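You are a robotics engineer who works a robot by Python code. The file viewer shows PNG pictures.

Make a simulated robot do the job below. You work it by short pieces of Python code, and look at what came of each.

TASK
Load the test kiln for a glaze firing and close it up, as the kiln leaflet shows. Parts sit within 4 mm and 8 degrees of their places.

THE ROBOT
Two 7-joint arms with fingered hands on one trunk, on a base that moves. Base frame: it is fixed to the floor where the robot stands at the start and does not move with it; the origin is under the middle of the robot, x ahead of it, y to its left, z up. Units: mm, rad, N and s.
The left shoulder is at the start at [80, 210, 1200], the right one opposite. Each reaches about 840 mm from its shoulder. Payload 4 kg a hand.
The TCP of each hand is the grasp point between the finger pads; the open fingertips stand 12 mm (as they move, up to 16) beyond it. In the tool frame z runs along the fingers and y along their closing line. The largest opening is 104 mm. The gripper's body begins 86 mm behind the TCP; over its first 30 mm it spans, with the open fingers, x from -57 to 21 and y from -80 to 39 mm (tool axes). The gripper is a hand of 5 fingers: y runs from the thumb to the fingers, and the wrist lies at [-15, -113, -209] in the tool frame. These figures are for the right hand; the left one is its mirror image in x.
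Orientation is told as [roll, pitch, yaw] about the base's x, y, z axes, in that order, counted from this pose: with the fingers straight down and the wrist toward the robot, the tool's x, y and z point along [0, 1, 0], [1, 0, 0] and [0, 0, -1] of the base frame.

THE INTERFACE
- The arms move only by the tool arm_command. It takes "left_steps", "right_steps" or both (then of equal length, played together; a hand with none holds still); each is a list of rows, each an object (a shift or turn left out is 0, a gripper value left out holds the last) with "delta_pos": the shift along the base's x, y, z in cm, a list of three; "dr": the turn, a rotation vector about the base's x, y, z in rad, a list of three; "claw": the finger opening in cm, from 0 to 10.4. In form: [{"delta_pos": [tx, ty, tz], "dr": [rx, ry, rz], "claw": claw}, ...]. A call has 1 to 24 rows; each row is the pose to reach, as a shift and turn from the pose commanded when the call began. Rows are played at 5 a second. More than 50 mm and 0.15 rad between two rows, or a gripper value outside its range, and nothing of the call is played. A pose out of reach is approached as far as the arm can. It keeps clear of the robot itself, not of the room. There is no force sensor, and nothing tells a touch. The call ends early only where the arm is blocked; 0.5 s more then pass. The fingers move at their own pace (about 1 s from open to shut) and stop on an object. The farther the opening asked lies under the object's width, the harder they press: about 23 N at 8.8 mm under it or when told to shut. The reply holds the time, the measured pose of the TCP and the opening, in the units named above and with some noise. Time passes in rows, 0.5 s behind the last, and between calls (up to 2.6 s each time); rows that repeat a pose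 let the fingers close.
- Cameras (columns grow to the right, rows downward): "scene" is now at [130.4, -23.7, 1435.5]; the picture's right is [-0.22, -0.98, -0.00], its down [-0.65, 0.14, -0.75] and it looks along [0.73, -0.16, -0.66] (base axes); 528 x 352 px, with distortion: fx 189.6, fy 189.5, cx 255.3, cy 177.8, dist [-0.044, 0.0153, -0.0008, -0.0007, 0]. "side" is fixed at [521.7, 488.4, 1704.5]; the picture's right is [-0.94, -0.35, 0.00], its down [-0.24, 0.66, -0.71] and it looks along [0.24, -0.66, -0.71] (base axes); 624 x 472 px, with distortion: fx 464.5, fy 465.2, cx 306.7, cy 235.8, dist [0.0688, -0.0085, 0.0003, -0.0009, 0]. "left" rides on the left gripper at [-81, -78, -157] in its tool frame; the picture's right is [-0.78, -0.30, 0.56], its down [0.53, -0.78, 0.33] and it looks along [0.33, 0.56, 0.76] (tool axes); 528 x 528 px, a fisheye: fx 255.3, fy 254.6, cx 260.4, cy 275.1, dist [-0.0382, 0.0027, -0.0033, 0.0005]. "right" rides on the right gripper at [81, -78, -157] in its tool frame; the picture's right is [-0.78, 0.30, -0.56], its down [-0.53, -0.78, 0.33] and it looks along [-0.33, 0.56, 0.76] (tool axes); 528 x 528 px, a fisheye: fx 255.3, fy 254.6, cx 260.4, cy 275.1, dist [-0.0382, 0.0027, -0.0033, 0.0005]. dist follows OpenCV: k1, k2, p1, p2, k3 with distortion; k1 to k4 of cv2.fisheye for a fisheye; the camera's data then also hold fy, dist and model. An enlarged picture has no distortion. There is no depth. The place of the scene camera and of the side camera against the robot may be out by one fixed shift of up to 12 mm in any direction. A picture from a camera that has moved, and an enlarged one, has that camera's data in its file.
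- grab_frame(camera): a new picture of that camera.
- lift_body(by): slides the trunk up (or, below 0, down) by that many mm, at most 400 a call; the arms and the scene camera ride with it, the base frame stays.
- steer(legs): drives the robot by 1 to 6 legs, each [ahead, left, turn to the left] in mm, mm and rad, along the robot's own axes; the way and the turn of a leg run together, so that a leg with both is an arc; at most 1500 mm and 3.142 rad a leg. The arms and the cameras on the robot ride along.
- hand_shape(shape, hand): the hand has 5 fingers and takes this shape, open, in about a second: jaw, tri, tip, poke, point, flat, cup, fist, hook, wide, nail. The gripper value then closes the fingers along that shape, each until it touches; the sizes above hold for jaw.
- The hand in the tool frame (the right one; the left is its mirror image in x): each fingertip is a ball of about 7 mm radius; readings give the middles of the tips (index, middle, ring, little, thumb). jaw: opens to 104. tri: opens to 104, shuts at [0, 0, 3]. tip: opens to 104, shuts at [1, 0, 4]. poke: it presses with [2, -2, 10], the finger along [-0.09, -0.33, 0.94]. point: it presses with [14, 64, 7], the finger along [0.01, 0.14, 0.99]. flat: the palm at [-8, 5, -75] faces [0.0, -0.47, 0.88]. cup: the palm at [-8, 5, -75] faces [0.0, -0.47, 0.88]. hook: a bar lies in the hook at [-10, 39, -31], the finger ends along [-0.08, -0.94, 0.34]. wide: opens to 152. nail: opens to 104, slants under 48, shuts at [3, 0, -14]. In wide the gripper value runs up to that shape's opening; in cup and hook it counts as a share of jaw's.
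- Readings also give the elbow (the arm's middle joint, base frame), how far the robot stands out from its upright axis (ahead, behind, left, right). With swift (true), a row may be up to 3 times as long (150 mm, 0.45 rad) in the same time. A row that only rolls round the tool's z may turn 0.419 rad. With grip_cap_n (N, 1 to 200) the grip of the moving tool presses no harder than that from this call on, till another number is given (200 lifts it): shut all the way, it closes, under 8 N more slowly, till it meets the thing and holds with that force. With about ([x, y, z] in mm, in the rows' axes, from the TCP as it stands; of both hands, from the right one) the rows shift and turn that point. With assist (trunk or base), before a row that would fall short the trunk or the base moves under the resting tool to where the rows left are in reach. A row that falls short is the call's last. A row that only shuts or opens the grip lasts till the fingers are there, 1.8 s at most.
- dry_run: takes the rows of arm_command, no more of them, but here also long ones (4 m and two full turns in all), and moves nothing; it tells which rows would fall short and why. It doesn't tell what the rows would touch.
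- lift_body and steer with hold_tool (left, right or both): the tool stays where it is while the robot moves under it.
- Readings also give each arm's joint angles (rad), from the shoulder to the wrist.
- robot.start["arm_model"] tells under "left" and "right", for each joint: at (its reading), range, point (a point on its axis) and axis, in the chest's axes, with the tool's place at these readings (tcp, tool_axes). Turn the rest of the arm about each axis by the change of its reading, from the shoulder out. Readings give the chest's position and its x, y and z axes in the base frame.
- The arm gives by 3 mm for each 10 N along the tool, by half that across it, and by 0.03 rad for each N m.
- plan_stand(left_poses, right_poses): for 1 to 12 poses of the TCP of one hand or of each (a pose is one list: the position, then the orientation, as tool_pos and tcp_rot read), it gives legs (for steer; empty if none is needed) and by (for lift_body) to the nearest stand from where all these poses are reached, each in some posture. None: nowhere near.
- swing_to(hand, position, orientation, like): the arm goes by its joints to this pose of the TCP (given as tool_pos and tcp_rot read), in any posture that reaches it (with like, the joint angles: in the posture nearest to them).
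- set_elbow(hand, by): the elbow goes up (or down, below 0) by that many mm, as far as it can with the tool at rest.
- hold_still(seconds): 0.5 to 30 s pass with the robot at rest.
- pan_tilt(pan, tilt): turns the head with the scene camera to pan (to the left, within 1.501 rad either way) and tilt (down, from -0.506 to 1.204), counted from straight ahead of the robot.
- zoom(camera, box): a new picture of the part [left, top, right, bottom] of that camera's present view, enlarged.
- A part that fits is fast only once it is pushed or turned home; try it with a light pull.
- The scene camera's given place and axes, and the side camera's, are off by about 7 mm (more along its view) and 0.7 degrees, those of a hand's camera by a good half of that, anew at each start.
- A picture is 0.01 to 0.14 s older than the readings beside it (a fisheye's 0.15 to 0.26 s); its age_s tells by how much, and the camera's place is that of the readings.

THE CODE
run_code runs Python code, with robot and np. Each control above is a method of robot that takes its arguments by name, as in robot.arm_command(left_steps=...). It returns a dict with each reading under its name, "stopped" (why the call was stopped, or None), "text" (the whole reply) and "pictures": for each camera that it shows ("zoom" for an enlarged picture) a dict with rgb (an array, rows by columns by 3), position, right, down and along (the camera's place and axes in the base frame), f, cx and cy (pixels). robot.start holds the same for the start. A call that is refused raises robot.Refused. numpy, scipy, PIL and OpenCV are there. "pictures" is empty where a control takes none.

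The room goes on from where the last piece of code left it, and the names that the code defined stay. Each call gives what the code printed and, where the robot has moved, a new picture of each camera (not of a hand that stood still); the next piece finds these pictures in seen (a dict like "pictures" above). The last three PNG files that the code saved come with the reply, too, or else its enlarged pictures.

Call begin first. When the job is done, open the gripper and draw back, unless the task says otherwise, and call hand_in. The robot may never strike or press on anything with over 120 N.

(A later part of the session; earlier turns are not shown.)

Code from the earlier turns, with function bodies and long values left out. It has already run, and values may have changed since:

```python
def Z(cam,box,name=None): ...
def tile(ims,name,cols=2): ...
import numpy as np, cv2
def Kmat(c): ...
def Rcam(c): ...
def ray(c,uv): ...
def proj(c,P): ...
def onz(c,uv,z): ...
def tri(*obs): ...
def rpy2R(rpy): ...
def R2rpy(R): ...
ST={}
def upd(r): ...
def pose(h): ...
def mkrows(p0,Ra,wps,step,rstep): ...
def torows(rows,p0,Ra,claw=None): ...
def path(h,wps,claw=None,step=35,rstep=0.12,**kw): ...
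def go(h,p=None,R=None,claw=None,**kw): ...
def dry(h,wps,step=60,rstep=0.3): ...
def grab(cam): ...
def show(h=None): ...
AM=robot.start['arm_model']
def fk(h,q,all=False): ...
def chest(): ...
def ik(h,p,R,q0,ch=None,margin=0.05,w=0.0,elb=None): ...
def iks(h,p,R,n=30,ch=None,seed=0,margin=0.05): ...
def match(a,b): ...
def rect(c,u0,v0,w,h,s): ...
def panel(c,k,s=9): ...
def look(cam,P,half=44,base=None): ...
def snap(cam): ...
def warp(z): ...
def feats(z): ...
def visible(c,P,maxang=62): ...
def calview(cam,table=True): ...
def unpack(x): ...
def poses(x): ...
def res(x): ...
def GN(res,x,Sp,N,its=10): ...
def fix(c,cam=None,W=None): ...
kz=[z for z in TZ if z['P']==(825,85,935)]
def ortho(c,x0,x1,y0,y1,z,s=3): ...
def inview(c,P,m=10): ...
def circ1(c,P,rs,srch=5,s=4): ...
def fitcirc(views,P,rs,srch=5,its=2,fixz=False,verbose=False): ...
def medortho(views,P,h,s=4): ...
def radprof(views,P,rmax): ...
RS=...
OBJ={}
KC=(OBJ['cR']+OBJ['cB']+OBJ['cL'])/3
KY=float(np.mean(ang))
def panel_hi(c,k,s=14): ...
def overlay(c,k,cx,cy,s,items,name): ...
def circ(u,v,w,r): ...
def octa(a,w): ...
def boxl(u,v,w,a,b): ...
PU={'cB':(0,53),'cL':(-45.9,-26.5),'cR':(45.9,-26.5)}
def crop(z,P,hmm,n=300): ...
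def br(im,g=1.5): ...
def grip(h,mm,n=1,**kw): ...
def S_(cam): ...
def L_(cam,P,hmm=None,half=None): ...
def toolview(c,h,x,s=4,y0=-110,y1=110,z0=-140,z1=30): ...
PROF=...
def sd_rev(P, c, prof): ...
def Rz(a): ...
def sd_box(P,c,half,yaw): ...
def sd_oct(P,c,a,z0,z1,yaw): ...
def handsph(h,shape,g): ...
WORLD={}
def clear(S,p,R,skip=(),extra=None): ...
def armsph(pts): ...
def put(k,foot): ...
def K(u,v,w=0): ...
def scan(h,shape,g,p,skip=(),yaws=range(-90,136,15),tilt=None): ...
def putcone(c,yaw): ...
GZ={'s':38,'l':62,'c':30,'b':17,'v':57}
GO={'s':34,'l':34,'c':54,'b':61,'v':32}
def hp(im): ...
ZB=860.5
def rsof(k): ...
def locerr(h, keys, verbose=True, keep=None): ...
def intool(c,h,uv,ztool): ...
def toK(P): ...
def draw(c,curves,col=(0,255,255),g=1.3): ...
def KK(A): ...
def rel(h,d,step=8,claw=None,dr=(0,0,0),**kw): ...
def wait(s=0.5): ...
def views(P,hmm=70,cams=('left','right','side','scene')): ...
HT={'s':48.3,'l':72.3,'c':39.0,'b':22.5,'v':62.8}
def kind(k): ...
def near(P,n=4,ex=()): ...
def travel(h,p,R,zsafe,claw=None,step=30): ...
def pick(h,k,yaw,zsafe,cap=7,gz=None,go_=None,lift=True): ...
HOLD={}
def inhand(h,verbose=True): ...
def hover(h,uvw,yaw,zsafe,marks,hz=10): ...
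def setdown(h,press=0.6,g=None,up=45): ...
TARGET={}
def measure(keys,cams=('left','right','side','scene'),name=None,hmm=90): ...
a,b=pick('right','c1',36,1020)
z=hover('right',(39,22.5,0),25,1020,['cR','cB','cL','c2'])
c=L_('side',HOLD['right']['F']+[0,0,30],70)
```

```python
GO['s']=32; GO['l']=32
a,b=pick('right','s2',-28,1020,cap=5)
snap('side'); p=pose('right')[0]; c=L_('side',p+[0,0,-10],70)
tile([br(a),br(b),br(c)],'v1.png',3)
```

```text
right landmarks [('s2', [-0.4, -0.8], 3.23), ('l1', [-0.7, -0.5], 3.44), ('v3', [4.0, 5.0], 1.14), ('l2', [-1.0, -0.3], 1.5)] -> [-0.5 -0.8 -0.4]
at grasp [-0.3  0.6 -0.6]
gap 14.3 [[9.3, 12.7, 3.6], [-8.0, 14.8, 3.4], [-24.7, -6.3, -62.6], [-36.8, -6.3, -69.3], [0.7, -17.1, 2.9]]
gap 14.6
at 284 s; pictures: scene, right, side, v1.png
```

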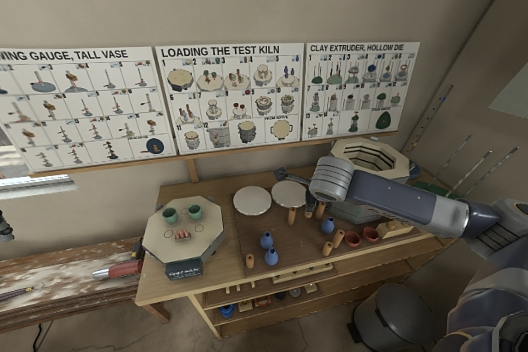

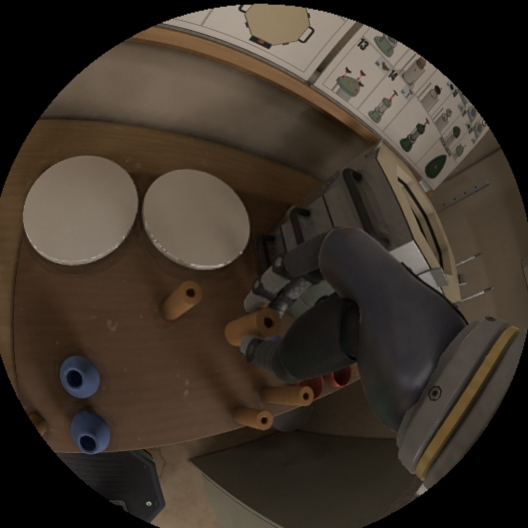

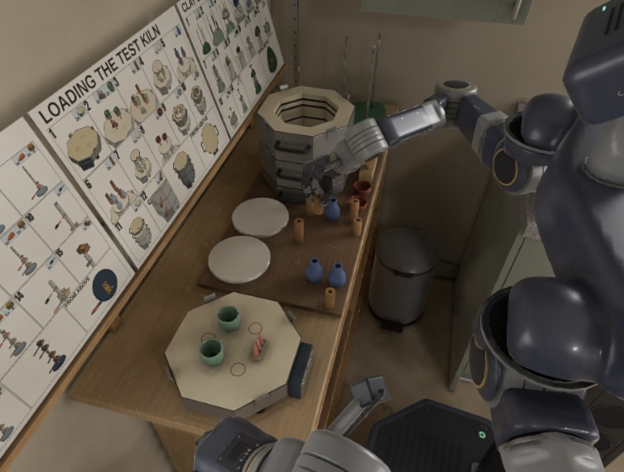

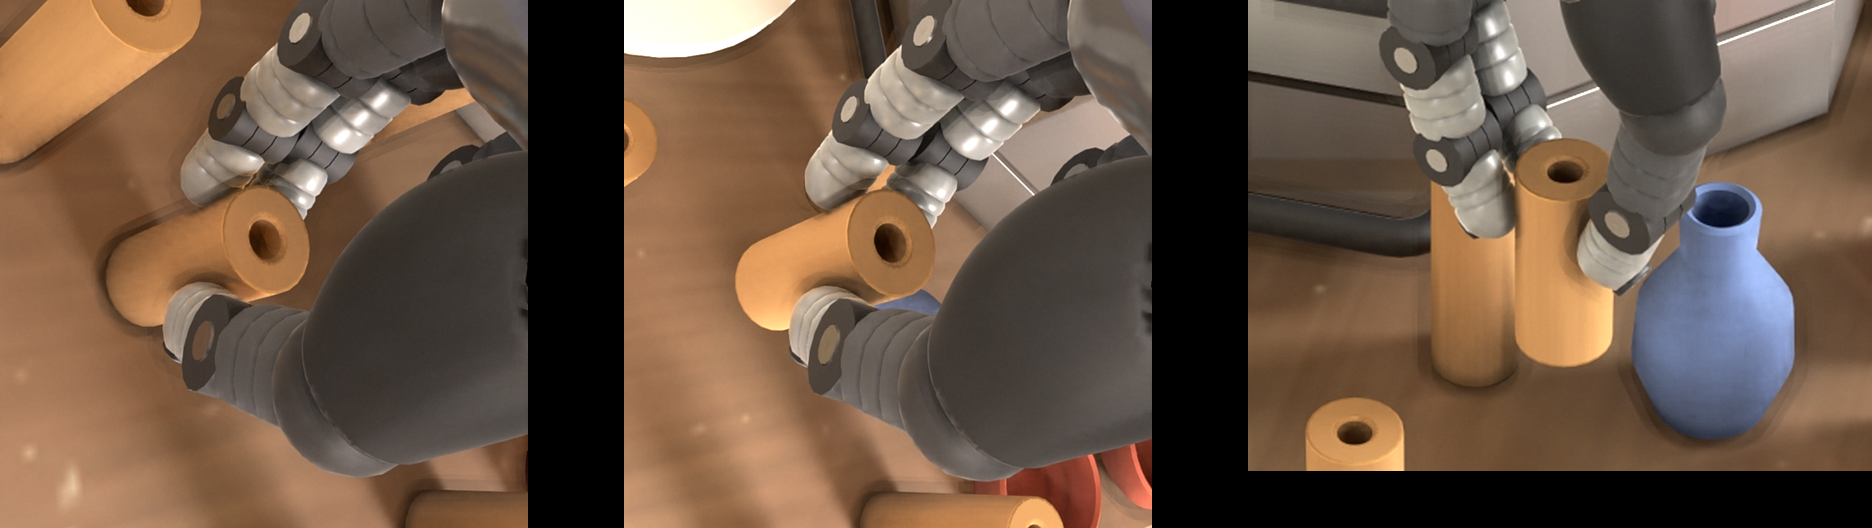

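```python
def ring3(P,r): t=np.linspace(0,2*np.pi,40); return np.array(P)+r*np.c_[np.cos(t),np.sin(t),0*t]
def checkheld(h,cams,name):
    H=HOLD[h]; t=kind(H['k']); F=H['F']+[0,0,H['down']]; L=[]
    for cam in cams:
        c=S_(cam)
        if not visible(c,F): continue
        z=L_(cam,F+[0,0,HT[t]/2],65); L.append(draw(crop(z,F+[0,0,HT[t]/2],50,450),[ring3(F+[0,0,w],r) for w,r in(PROF[t][0],(HT[t],PROF[t][-1][1]))]))
    tile(L,name,2 if len(L)==4 else 3)
z=hover('right',(*PU['cB'],0),5,1030,['cL','cR','c2'],hz=6)
checkheld('right',['right','side','left','scene'],'v2.png')
```

```text
right landmarks [('cL', [0.1, 1.3], 3.55), ('cR', [0.2, 1.3], 3.46), ('c2', [0.0, 1.6], 1.61)] -> [ 0.1  1.3 -0.1]
in hand (tool axes) [-3.3  2.7 -6.8] 2.34
off [ 1.6 -2.5] rot [-0.003, -0.005, 0.011]
right landmarks [('cL', [0.4, -0.2], 3.39), ('cR', [0.4, -0.7], 3.29), ('c2', [0.5, 0.1], 1.47)] -> [0.4 0.1 0.8]
in hand (tool axes) [-2.1  1.6 -6.8] 2.44
off [-0.4  0.6] rot [-0.003, -0.005, 0.011]
right landmarks [('cL', [-0.0, 1.6], 3.6), ('cR', [0.1, 1.8], 3.53), ('c2', [-0.3, 2.0], 1.65)] -> [-0.   1.6 -0.5]
in hand (tool axes) [-4.6  3.4 -6.8] 2.37
off [ 0.7 -1.4] rot [-0.003, -0.005, 0.011]
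at 293 s; pictures: scene, right, side, v2.png
```

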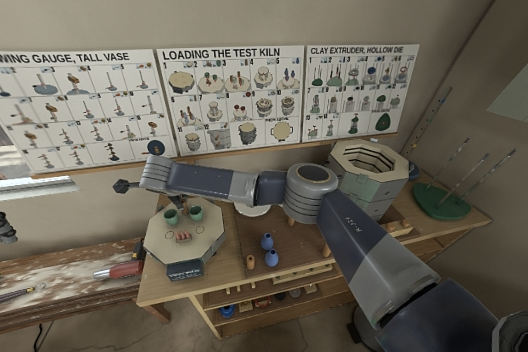

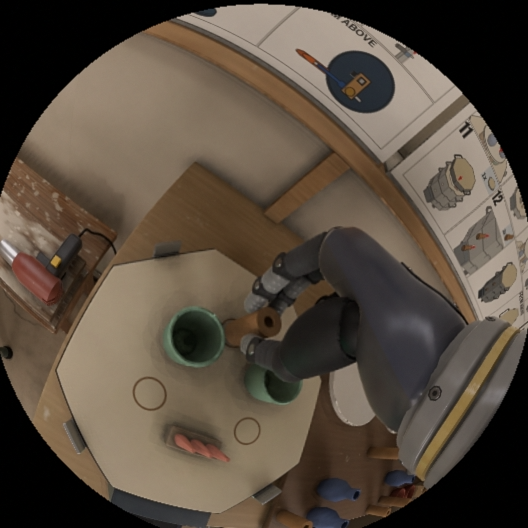

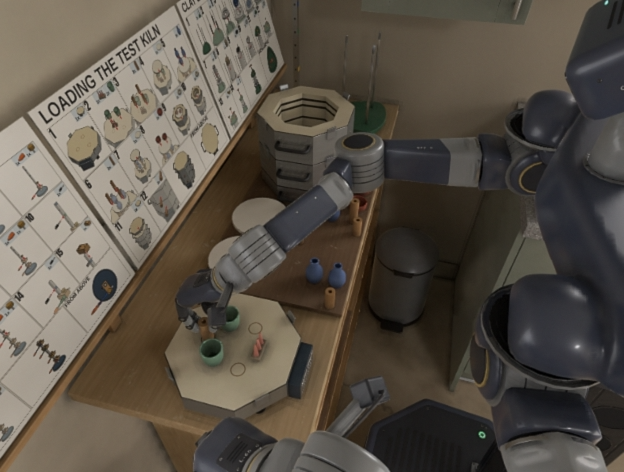

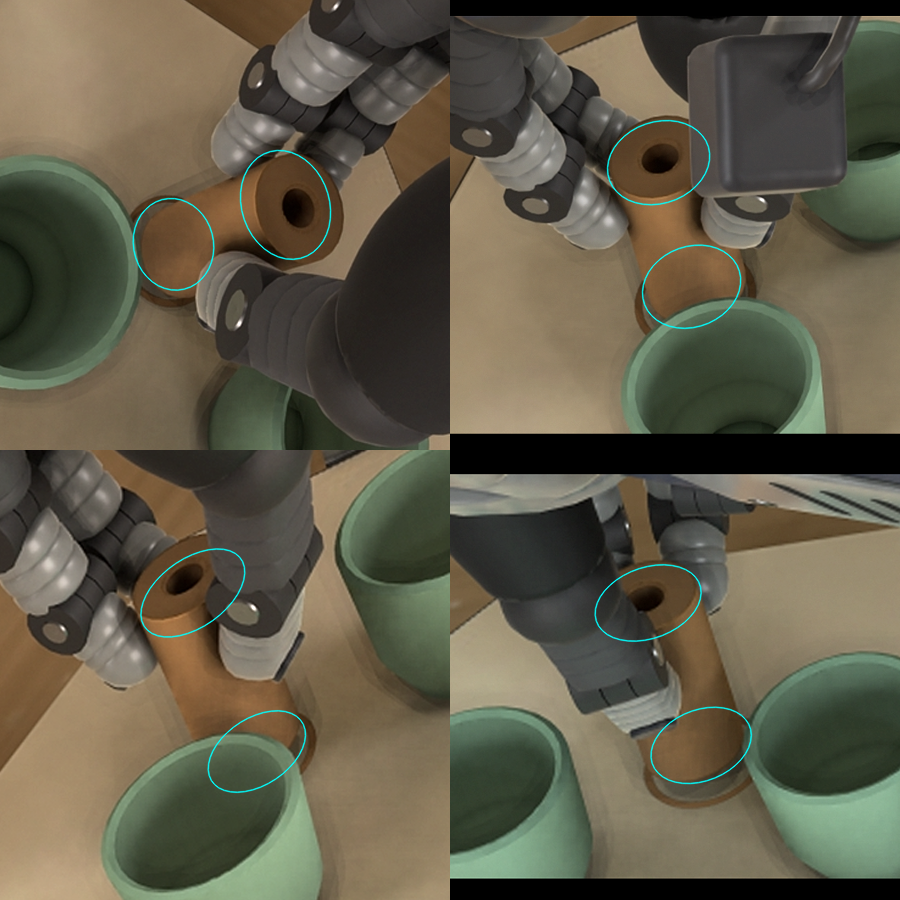

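```python
GOP={'s':31}
a=setdown('right',g=30,up=50); go('right',[780,-60,1050],rpy2R([0,0,0.4])); wait()
L=measure(['s2','c1','c2'],name='v3.png')
print(scan('right','tri',30,K(*PU['cL'],GZ['s']+3.5),yaws=range(75,125,5)))
print(scan('left','tri',30,K(*PU['cL'],GZ['s']+3.5),yaws=range(-95,-55,5)))
```

```text
down [-1.5  2.5 -0.5]
s2 error (u,v,w) [-0.2 -1.6 -0. ] res [2.1 0.4 1.3 0.3]
c1 error (u,v,w) [ 0.3 -0.7 -0. ] res [1.9 0.4 1.4 0.3]
c2 error (u,v,w) [ 1.1  0.5 -0. ] res [1.9 0.5 1.3 0.3]
75:7.9k2 80:9.7k2 85:11.6k2 90:13.7k2 95:15.9k2 100:18.1k2 105:18.6c2 110:16.6c2 115:14.6c2! 120:12.6c2!
-95:3.8k2 -90:5.5k2 -85:7.6k2 -80:9.9k2 -75:10.7c2 -70:8.7c2 -65:6.8c2 -60:4.7c2
at 302 s; pictures: scene, right, side, v3.png
```

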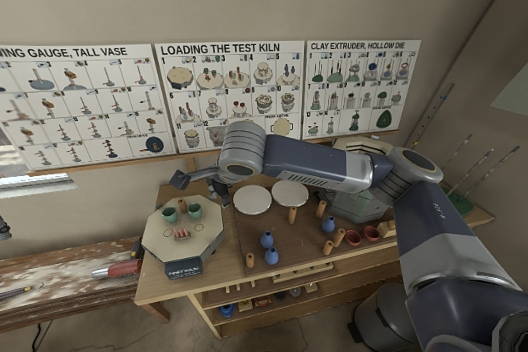

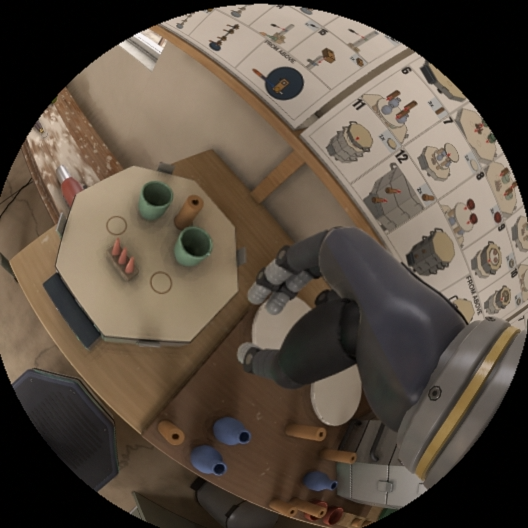

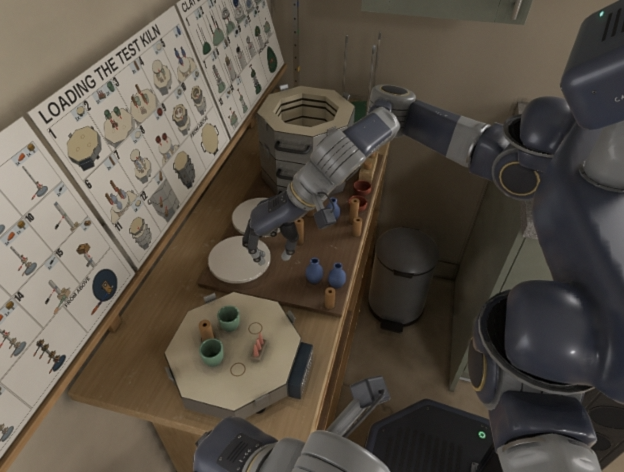

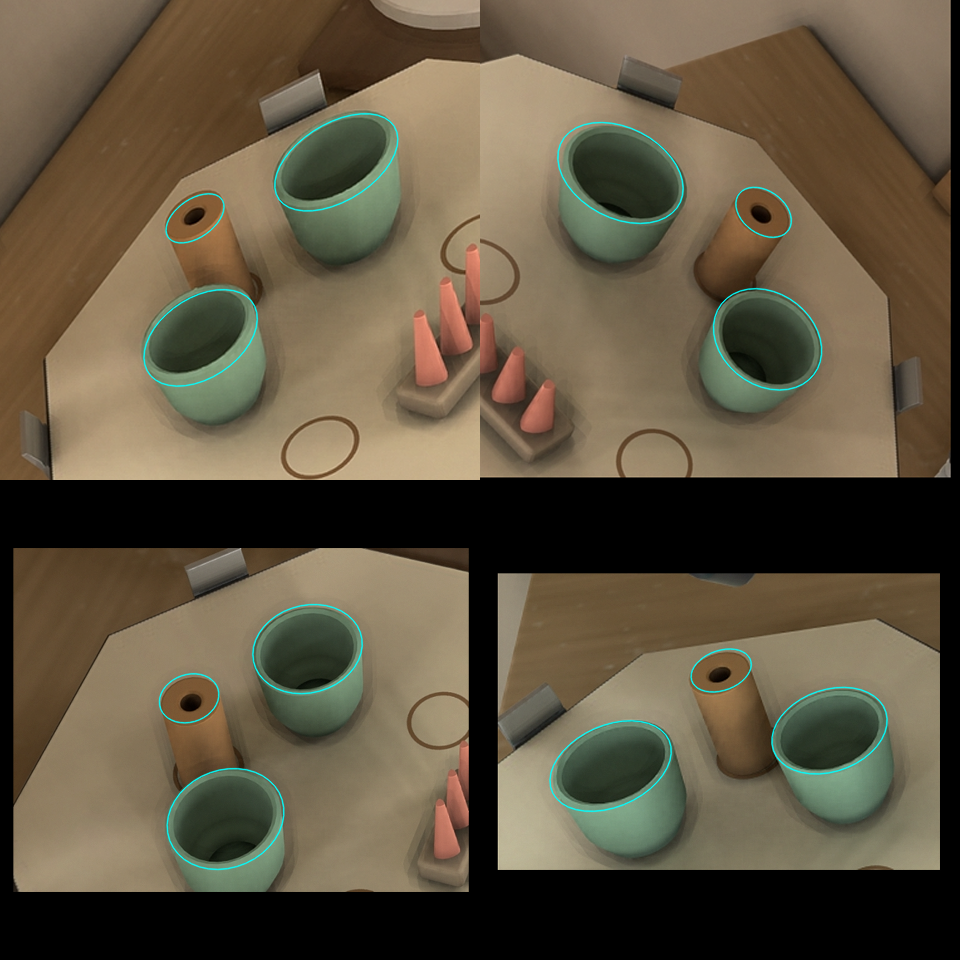

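```python
def shape1(c,P,pn,srch=4,s=3):
    # pn: rows x,y,nx,ny relative to P (base axes)
    h=float(np.ceil(np.abs(pn[:,:2]).max()+srch+3))
    im0=ortho(c,P[0]-h,P[0]+h,P[1]-h,P[1]+h,P[2],s); im=cv2.GaussianBlur(im0.astype(np.float32),(0,0),1.0)
    ok=cv2.erode((im0.sum(2)>0).astype(np.uint8),np.ones((9,9)))[...,None]
    gx=cv2.Sobel(im,cv2.CV_32F,1,0)*ok; gy=cv2.Sobel(im,cv2.CV_32F,0,1)*ok
    n=int(srch*s); dx,dy=np.meshgrid(np.arange(-n,n+1),np.arange(-n,n+1)); Sc=np.zeros(dx.shape)
    for x,y,nx,ny in pn:
        mx=((h-y)*s+dx).astype(np.float32); my=((h-x)*s+dy).astype(np.float32)
        g=cv2.remap(gx,mx,my,cv2.INTER_LINEAR)*ny+cv2.remap(gy,mx,my,cv2.INTER_LINEAR)*nx
        Sc+=np.sqrt(np.linalg.norm(g,axis=2)+1)
    b,a=np.unravel_index(Sc.argmax(),Sc.shape); da=db=0
    if 0<a<2*n and 0<b<2*n:
        da=0.5*(Sc[b,a-1]-Sc[b,a+1])/(Sc[b,a-1]-2*Sc[b,a]+Sc[b,a+1]); db=0.5*(Sc[b-1,a]-Sc[b+1,a])/(Sc[b-1,a]-2*Sc[b,a]+Sc[b+1,a])
    return np.array([P[0]-(b+db-n)/s,P[1]-(a+da-n)/s,P[2]]),Sc.max()/np.median(Sc),Sc.max()
def octpn(a,yaw,n=12):
    o=[]
    for i in range(8):
        t=yaw+i*np.pi/4; N=np.array([np.cos(t),np.sin(t)]); T=np.array([-N[1],N[0]])
        for s_ in np.linspace(-0.38*a,0.38*a,n): o.append(np.r_[a*N+s_*T,N])
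    return np.array(o)
for a_ in (118,118.5,119,119.5,120):
    rr=[shape1(z,KC,octpn(a_,KY)) for z in kz[2:22:3]]; print(a_,round(np.mean([r[2] for r in rr])),[np.round(r[0]-KC,1)[:2].tolist() for r in rr])
```

```text
118 1232 [[-0.7, -0.3], [-0.5, -0.4], [-0.2, -0.8], [-0.2, 0.3], [-0.5, -0.2], [-0.7, -0.5], [-0.4, 0.1]]
118.5 1254 [[-0.2, -0.1], [-0.3, -0.4], [0.1, -0.8], [0.2, 0.1], [-0.1, -0.2], [-0.3, -0.4], [-0.4, 0.1]]
119 1096 [[-0.1, 0.6], [0.4, -0.3], [-0.0, 0.1], [0.6, -0.1], [0.1, -1.1], [-0.0, 0.6], [-0.4, 0.9]]
119.5 984 [[0.2, 1.2], [-1.6, -0.9], [0.6, 0.1], [0.5, 1.4], [0.7, 0.9], [0.6, 0.8], [-1.9, -0.5]]
120 904 [[1.0, 1.1], [1.0, 1.1], [1.4, 0.7], [-0.8, 0.3], [1.3, -1.6], [1.1, 1.4], [0.8, 1.7]]
at 302 s; pictures: none, as the robot has not moved
```

```python
KPN=octpn(118.3,KY); KOFF=np.array([-0.3,-0.25,0])
def kview(cam,verbose=False,hmm=135):
    # a view of the kiln, with the camera's place set right by the floor's edges
    c=S_(cam)
    if not visible(c,KC,55): return None
    z=L_(cam,KC+[0,0,10],hmm); Q,q,_=shape1(z,KC+KOFF,KPN); e=KC+KOFF-Q
    if verbose: print(cam,'shift',e,round(q,2))
    z['E']=e; z['position']=z['position']+e; return z
def measure(keys,cams=('left','right','side','scene'),name=None,hmm=90):
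    P=np.mean([OBJ[k] for k in keys],0); L=[]
    for cam in cams:
        z=kview(cam)
        if z is None: continue
        zz=L_(cam,P,hmm); zz['position']=zz['position']+z['E']; L.append(zz)
    for k in keys:
        X,e=fitcirc(L,OBJ[k],rsof(k),srch=5,fixz=True); OBJ[k]=X; put(k,X-[0,0,HT.get(kind(k),10)])
        print(k,'error (u,v)',(toK(X)-toK(TARGET[k]))[:2],'res',e)
    if name: tile([draw(crop(z,P,hmm,480),[ring3(TARGET[k],max(rsof(k))) for k in keys]) for z in L],name,2 if len(L)!=3 else 3)
    return L
L=measure(['s2','c1','c2'])
go('left',[600,400,1150],rpy2R([0,0,-0.3]))
a,b=pick('right','s1',40,1020,cap=5)
z=hover('right',(*PU['cL'],0),98,1030,['cR','c1','c2','s2'],hz=6)
checkheld('right',['right','side','left','scene'],'v2.png')
```

```text
s2 error (u,v) [-0.6 -1.2] res [0.3 0.5 0.5 0.4]
c1 error (u,v) [-0.2 -0.3] res [0.1 0.6 0.5 0.3]
c2 error (u,v) [0.5 0.8] res [0.2 0.7 0.4 0.4]
right landmarks [('s1', [0.8, 0.3], 2.59), ('v2', [1.0, 0.2], 1.97), ('v1', [-4.4, -4.2], 1.07), ('cR', [0.9, 0.8], 3.18)] -> [0.6 0.4 0.4]
at grasp [-1.4 -1.  -1. ]
gap 13.2 [[8.9, 13.6, 5.2], [-9.6, 13.2, 4.2], [-25.5, -5.7, -63.7], [-37.4, -6.5, -69.3], [0.6, -16.0, 3.0]]
gap 13.1
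right landmarks [('cR', [0.2, -1.4], 3.46), ('c1', [-0.1, -1.5], 2.1), ('c2', [0.2, -1.3], 1.36), ('s2', [0.2, -1.7], 2.92)] -> [ 0.2 -1.4 -0.1]
in hand (tool axes) [-0.9  3.6 -6.8] 2.52
off [2.7 1.9] rot [0.004, 0.003, -0.005]
right landmarks [('cR', [1.5, -0.0], 3.39), ('c1', [2.4, -0.1], 1.86), ('c2', [2.2, 0.8], 1.36), ('s2', [2.6, 0.3], 2.97)] -> [ 1.  -0.1  1.5]
in hand (tool axes) [-1.1  0.8 -6.8] 2.7
off [-0.1 -1.5] rot [0.004, 0.003, -0.005]
right landmarks [('cR', [1.4, 0.0], 3.42), ('c1', [1.9, -0.1], 1.93), ('c2', [2.3, 0.9], 1.39), ('s2', [2.3, 0.2], 2.94)] -> [ 0.9 -0.1  1.4]
in hand (tool axes) [-2.1  1.8 -6.8] 2.6
off [0.1 0.1] rot [0.004, 0.003, -0.005]
at 321 s; pictures: scene, right, left, side, v2.png
```

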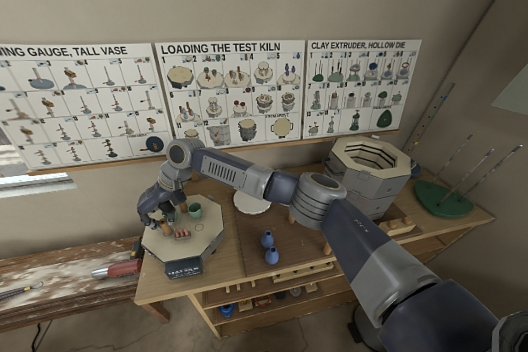

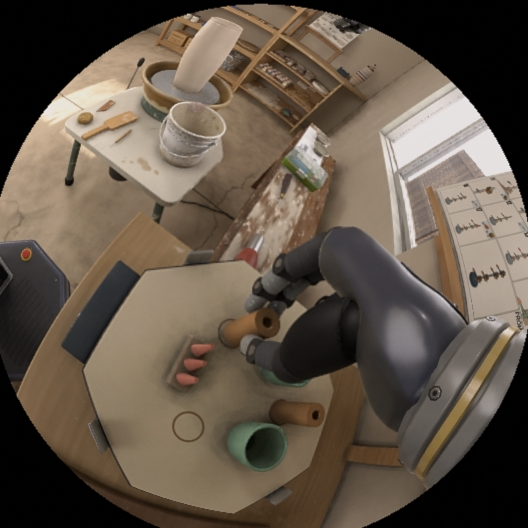

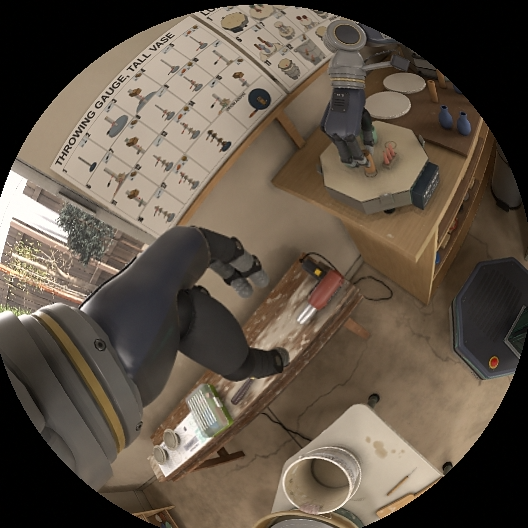

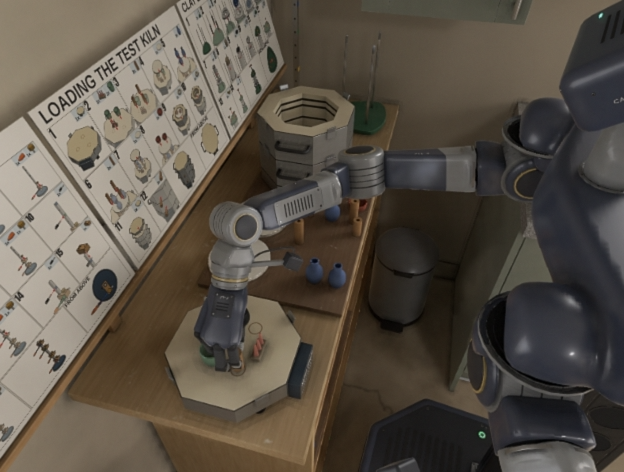

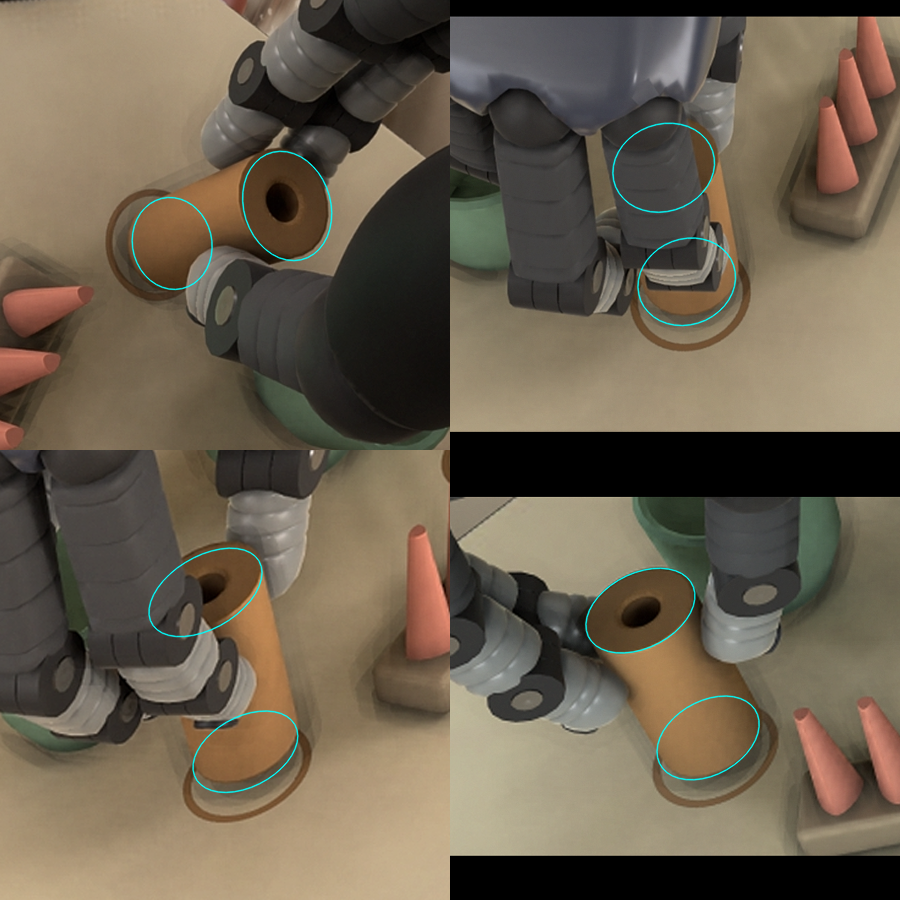

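```python
def refine(h,cams=('left','right','side','scene'),move=True):
    H=HOLD[h]; k=H['k']; t=kind(k); top=H['F']+[0,0,H['down']+HT[t]]; obs=[]
    for cam in cams:
        z=kview(cam)
        if z is None: continue
        zz=L_(cam,top,55); zz['position']=zz['position']+z['E']; Q,q=circ1(zz,top,rsof(k),5)
        print(' ',cam,'shift',z['E'][:2],'top',(Q-top)[:2],round(q,2))
        if q>(1.45 if t in'cb' else 1.7): obs.append(zz)
    if len(obs)<2: print('too few'); return
    X,e=fitcirc(obs,top,rsof(k),srch=4); d=X-top; print('top off',d,'res',e)
    if move and np.linalg.norm(d)<4.5 and np.sort(e)[1]<0.7:
        H['down']+=d[2]
        if np.linalg.norm(d[:2])>0.6: rel(h,[-d[0],-d[1],0]); wait()
refine('right')
```

```text
left shift [-0.7 -1. ] top [ 0.1 -1.8] 1.74
  right shift [ 1.8 -0.4] top [ 0.6 -0.6] 2.7
  side shift [-0.1 -0.5] top [ 4.5 -4.5] 1.39
  scene shift [ 0.3 -0.4] top [ 0.1 -0.4] 2.55
top off [-0.6 -1.   1. ] res [0.1 0.8 0.2]
at 322 s; pictures: scene, side, 952_zoom.png, 954_zoom.png, 955_zoom.png
```

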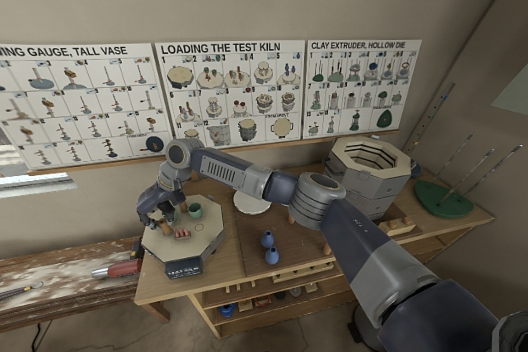

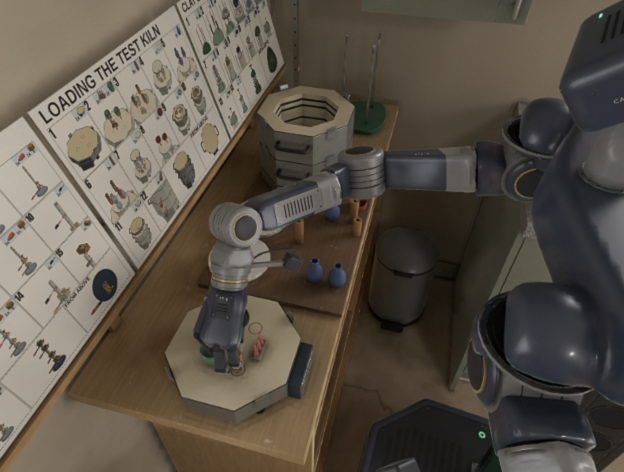

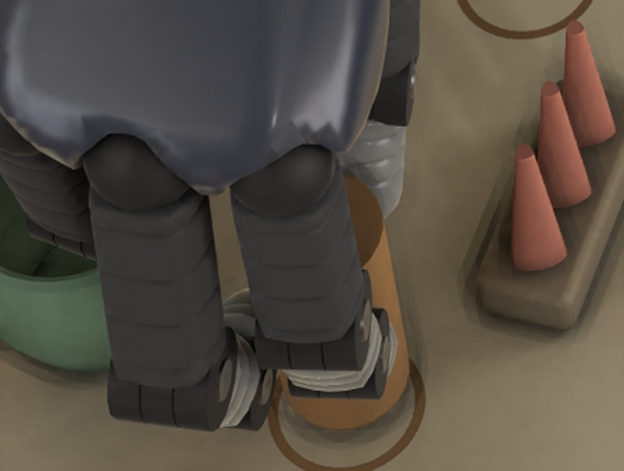

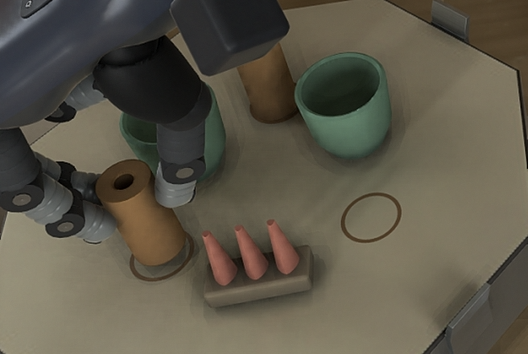

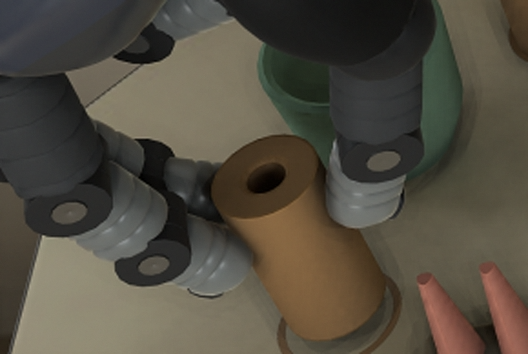

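```python
a=setdown('right',g=30,up=60)
PARK={'right':([565,-540,1200],rpy2R([0,0,0.15])),'left':([620,380,1150],rpy2R([0,0,-0.3]))}
path('right',[([760,-60,1080],rpy2R([0,0,0.7])),([640,-300,1160],rpy2R([0,0,0.3])),PARK['right']]); wait(); show('right')
L=measure(['s1'],name='v3.png')
print(scan('left','tri',30,K(*PU['cR'],GZ['s']+3.5),yaws=range(-110,-55,5)))
a,b=pick('left','s3',12,1020,cap=5)
tile([br(a),br(b)],'v1.png')
```

```text
down [-1.2  0.2 -1.8]
right [566.1, -539.5, 1198.7] [0.002, -0.001, 0.145] gap 29.1 elbow [297.0, -580.0, 1151.0] q [1.81, 1.47, -0.55, 1.74, 1.8, -1.96, -0.12]
s1 error (u,v) [-0.  -0.4] res [0.5 0.1 0.7]
-110:12.4c1 -105:14.4c1 -100:16.5c1 -95:18.4c1 -90:17.8k0 -85:15.5k0 -80:13.4k0 -75:11.3k0 -70:9.4k0 -65:7.7k0 -60:6.3k0
left landmarks [('s3', [-0.0, -1.8], 2.64), ('l3', [-0.2, -1.5], 2.96), ('v3', [-0.5, -1.6], 2.37), ('b1', [-0.2, -1.3], 1.72)] -> [ 0.2 -1.3 -0.8]
at grasp [-0.9  1.3 -0.1]
gap 15.5 [[-7.9, 13.9, 3.4], [8.0, 14.1, 3.8], [24.5, -6.2, -62.0], [36.3, -7.2, -67.0], [-0.2, -16.6, 2.2]]
gap 15.4
at 351 s; pictures: scene, right, left, side, v3.png, v1.png
```

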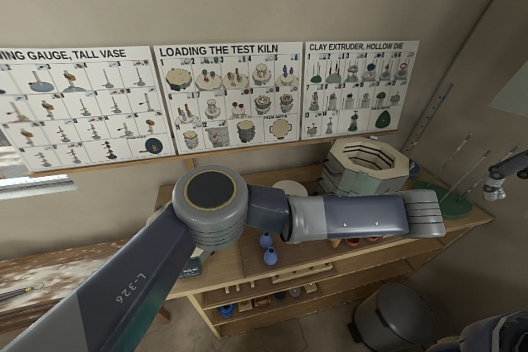

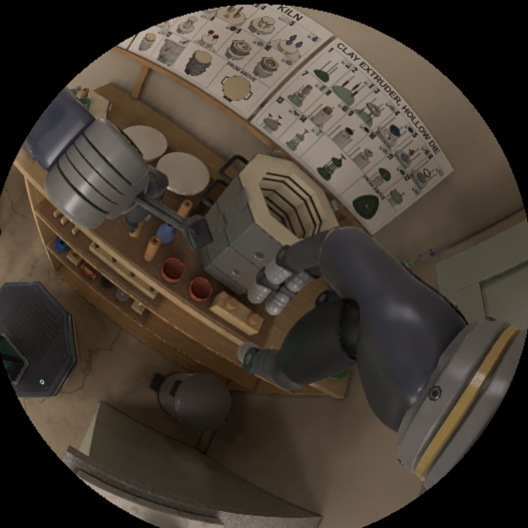

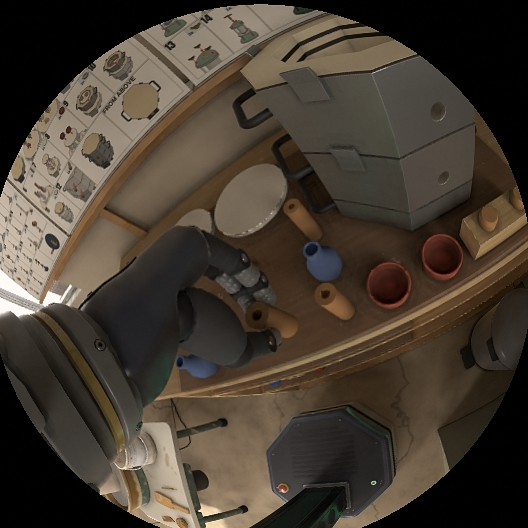

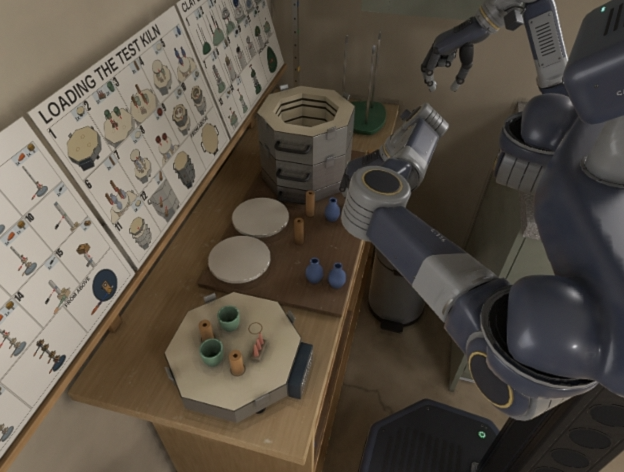

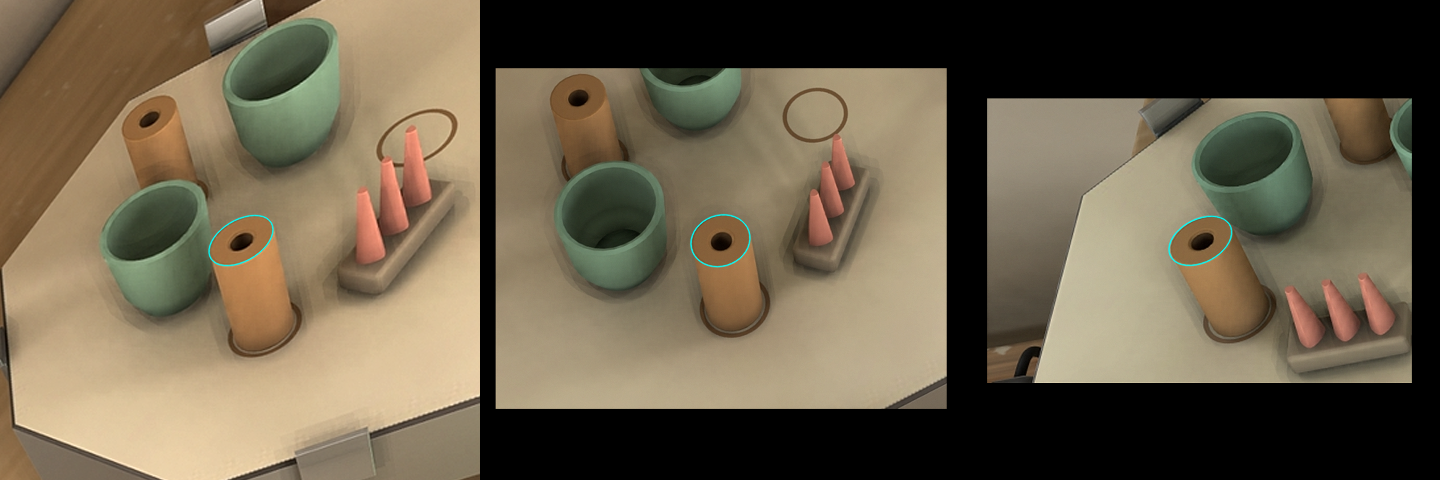

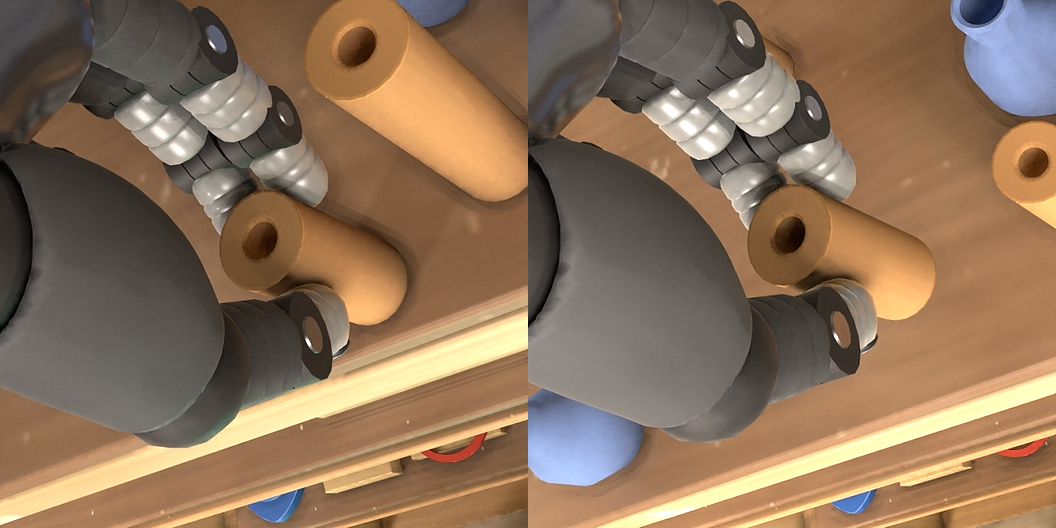

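```python
z=hover('left',(*PU['cR'],0),-92,1035,['s1','c1','c2','s2'],hz=6); show('left')
refine('left',cams=('left','side','scene'))
checkheld('left',['left','side','scene'],'v2.png')
```

```text
left landmarks [('s1', [-0.7, 1.0], 3.52), ('c1', [-0.4, 0.5], 1.38), ('c2', [-0.4, 0.8], 2.06), ('s2', [-0.4, 0.5], 3.26)] -> [-0.9  0.8  0.6]
in hand (tool axes) [ 0.7  1.3 -6.8] 2.67
off [1.3 0.1] rot [-0.001, -0.005, -0.004]
left landmarks [('s1', [-1.0, 0.3], 3.54), ('c1', [-0.7, -0.0], 1.46), ('c2', [-0.7, 0.0], 2.1), ('s2', [-0.7, -0.1], 3.25)] -> [-0.9  0.1  0.3]
in hand (tool axes) [ 0.9  1.2 -6.8] 2.65
off [-0.3 -0.4] rot [-0.001, -0.005, -0.004]
left [791.5, 25.1, 967.0] [-0.005, 0.001, -1.602] gap 15.2 elbow [586.0, 333.0, 1135.0] q [0.71, 1.36, -1.41, 1.4, 1.87, -1.32, -0.99]
  left shift [-0.6  0. ] top [-0.  -0.4] 2.73
  side shift [ 0.  -0.6] top [-0.6 -0.4] 2.26
  scene shift [ 0.2 -0.3] top [-0.2  0.1] 2.55
top off [-0.6 -0.   0.6] res [0.2 0.2 0. ]
at 359 s; pictures: scene, left, side, v2.png
```

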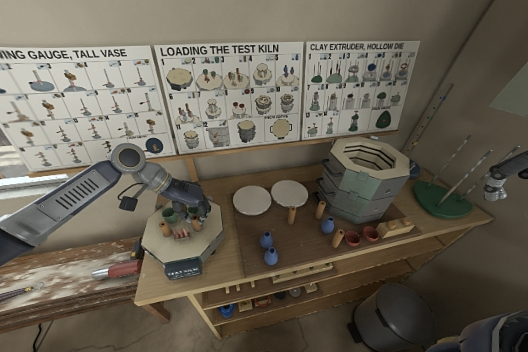

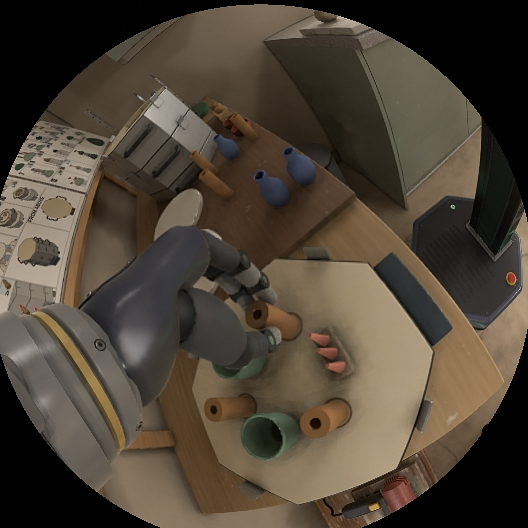

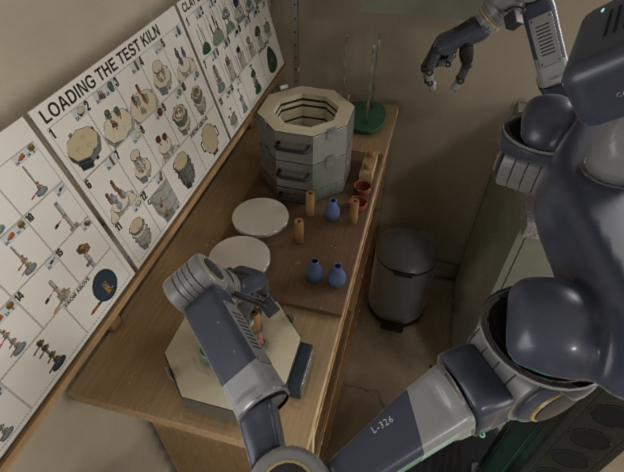

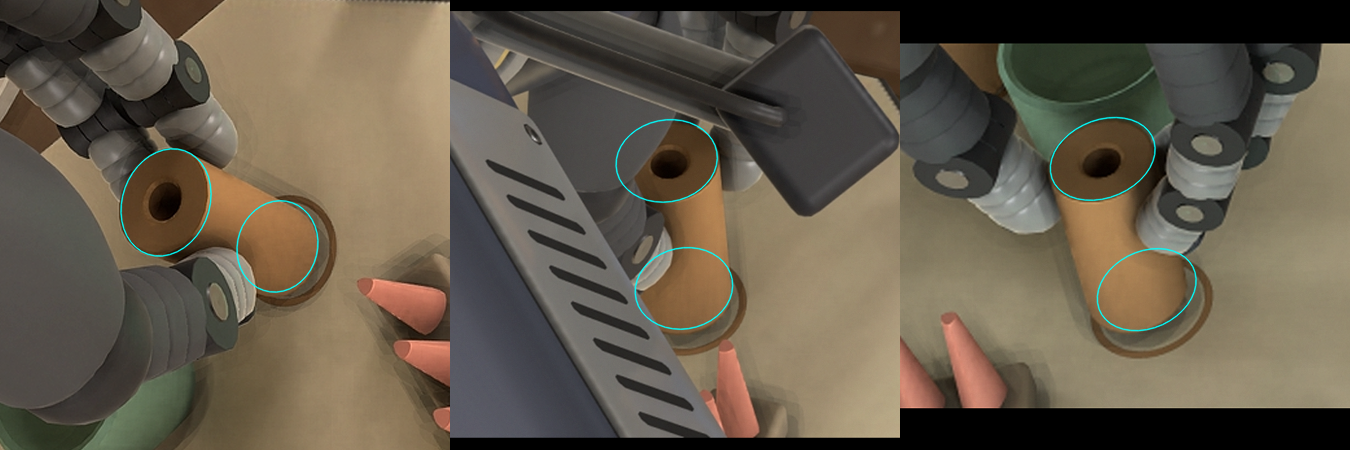

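```python
rel('left',[0.2,-1.5,0]); wait()
a=setdown('left',g=30,up=60); go('left',[740,170,1080],rpy2R([0,0,-0.5])); wait()
L=measure(['s1','s2','s3','c1','c2'],name='v3.png',hmm=100)
```

```text
down [ 0.4 -1.5  0.1]
s1 error (u,v) [ 0.5 -0.6] res [0.2 2.1 0.2]
s2 error (u,v) [-0.5 -1.7] res [0.4 1.8 0.2]
s3 error (u,v) [-0.5 -0.1] res [0.4 2.9 0.4]
c1 error (u,v) [-0.3 -0.7] res [0.4 3.3 0.5]
c2 error (u,v) [0.8 0.5] res [0.3 3.  0.2]
at 370 s; pictures: scene, left, side, v3.png
```

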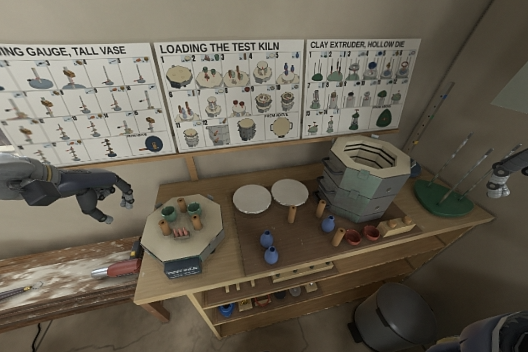

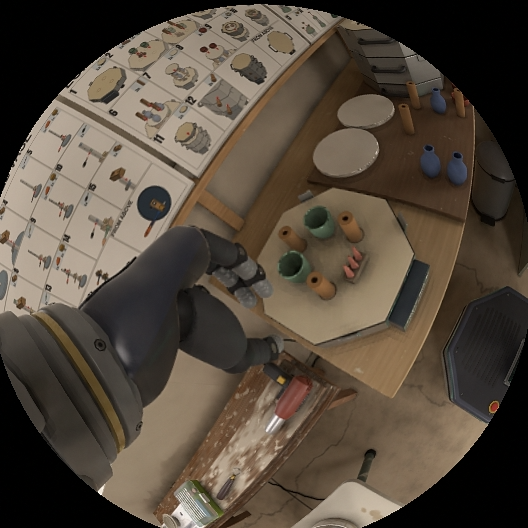

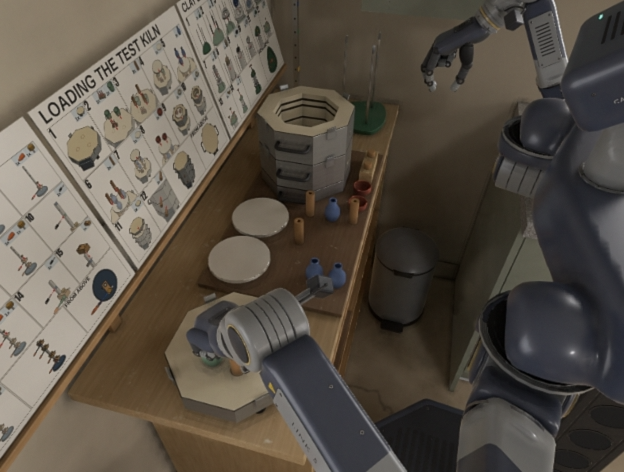

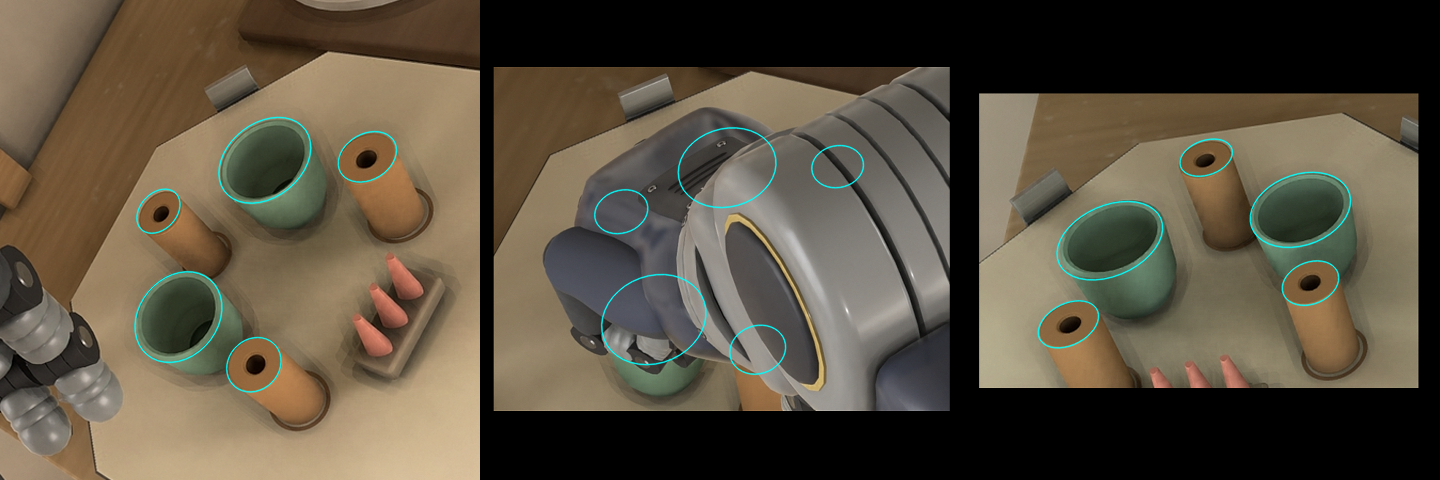

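```python
def wcheck(h,wps,shape,g,skip=(),step=25,q0=None,verbose=True):
    # least clearance along a path, with my own arm model
    p0,Ra=pose(h); q=np.array(ST[h+'_joint angles']) if q0 is None else q0; S=handsph(h,shape,g); worst=(1e9,None); rg=np.array(AM[h]['range']); mm=9
    for p,R in mkrows(p0,Ra,wps,step,0.12):
        q,e,pts=ik(h,p,R,q,margin=0.0); c=clear(S,p,R,skip,armsph(pts)); mm=min(mm,np.min(np.r_[q-rg[:,0],rg[:,1]-q]))
        if c[0]<worst[0]: worst=c+(p.round().tolist(),)
    if verbose: print('clearance',worst,'joint margin',round(mm,2),'q',np.round(q,2).tolist(),'elbow',pts[3].round())
    return worst[0]
WORLD['bench']=(sd_box,np.array([900,-350,425.]),np.array([232,600,425]),0.083)
WORLD['counter']=(sd_box,np.array([-200,-800,490.]),np.array([520,290,490]),0.08)
go('left',*PARK['left'])
Rl=rpy2R([0,-1.25,0.15])
wp=[([640,-330,1150],rpy2R([0,-0.3,0.2])),([720,-290,1060],Rl),([720,-290,985],Rl)]
wcheck('right',wp,'tri',30); print(dry('right',wp))
```

```text
clearance (13.7, 'counter', [660.0, -320.0, 1128.0]) joint margin 0.0 q [0.87, -0.58, -0.24, 2.02, 1.97, -0.9, -2.02] elbow [ 252. -157.  961.]
right hand would fall short: row 5, 6, 7, 8, 9, 10 (row 5: the arm would meet the robot's body; short by 14.0 mm and 0.105 rad; another posture of the arm reaches the last pose; with assist the robot looks for a place from which the rows are in reach)
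right fingertips at the last pose, as now bent (base frame): [[728.0, -278.0, 1006.0], [731.0, -296.0, 1005.0], [668.0, -322.0, 996.0], [663.0, -334.0, 996.0], [714.0, -290.0, 963.0]]
at 372 s; pictures: scene, left, side
```

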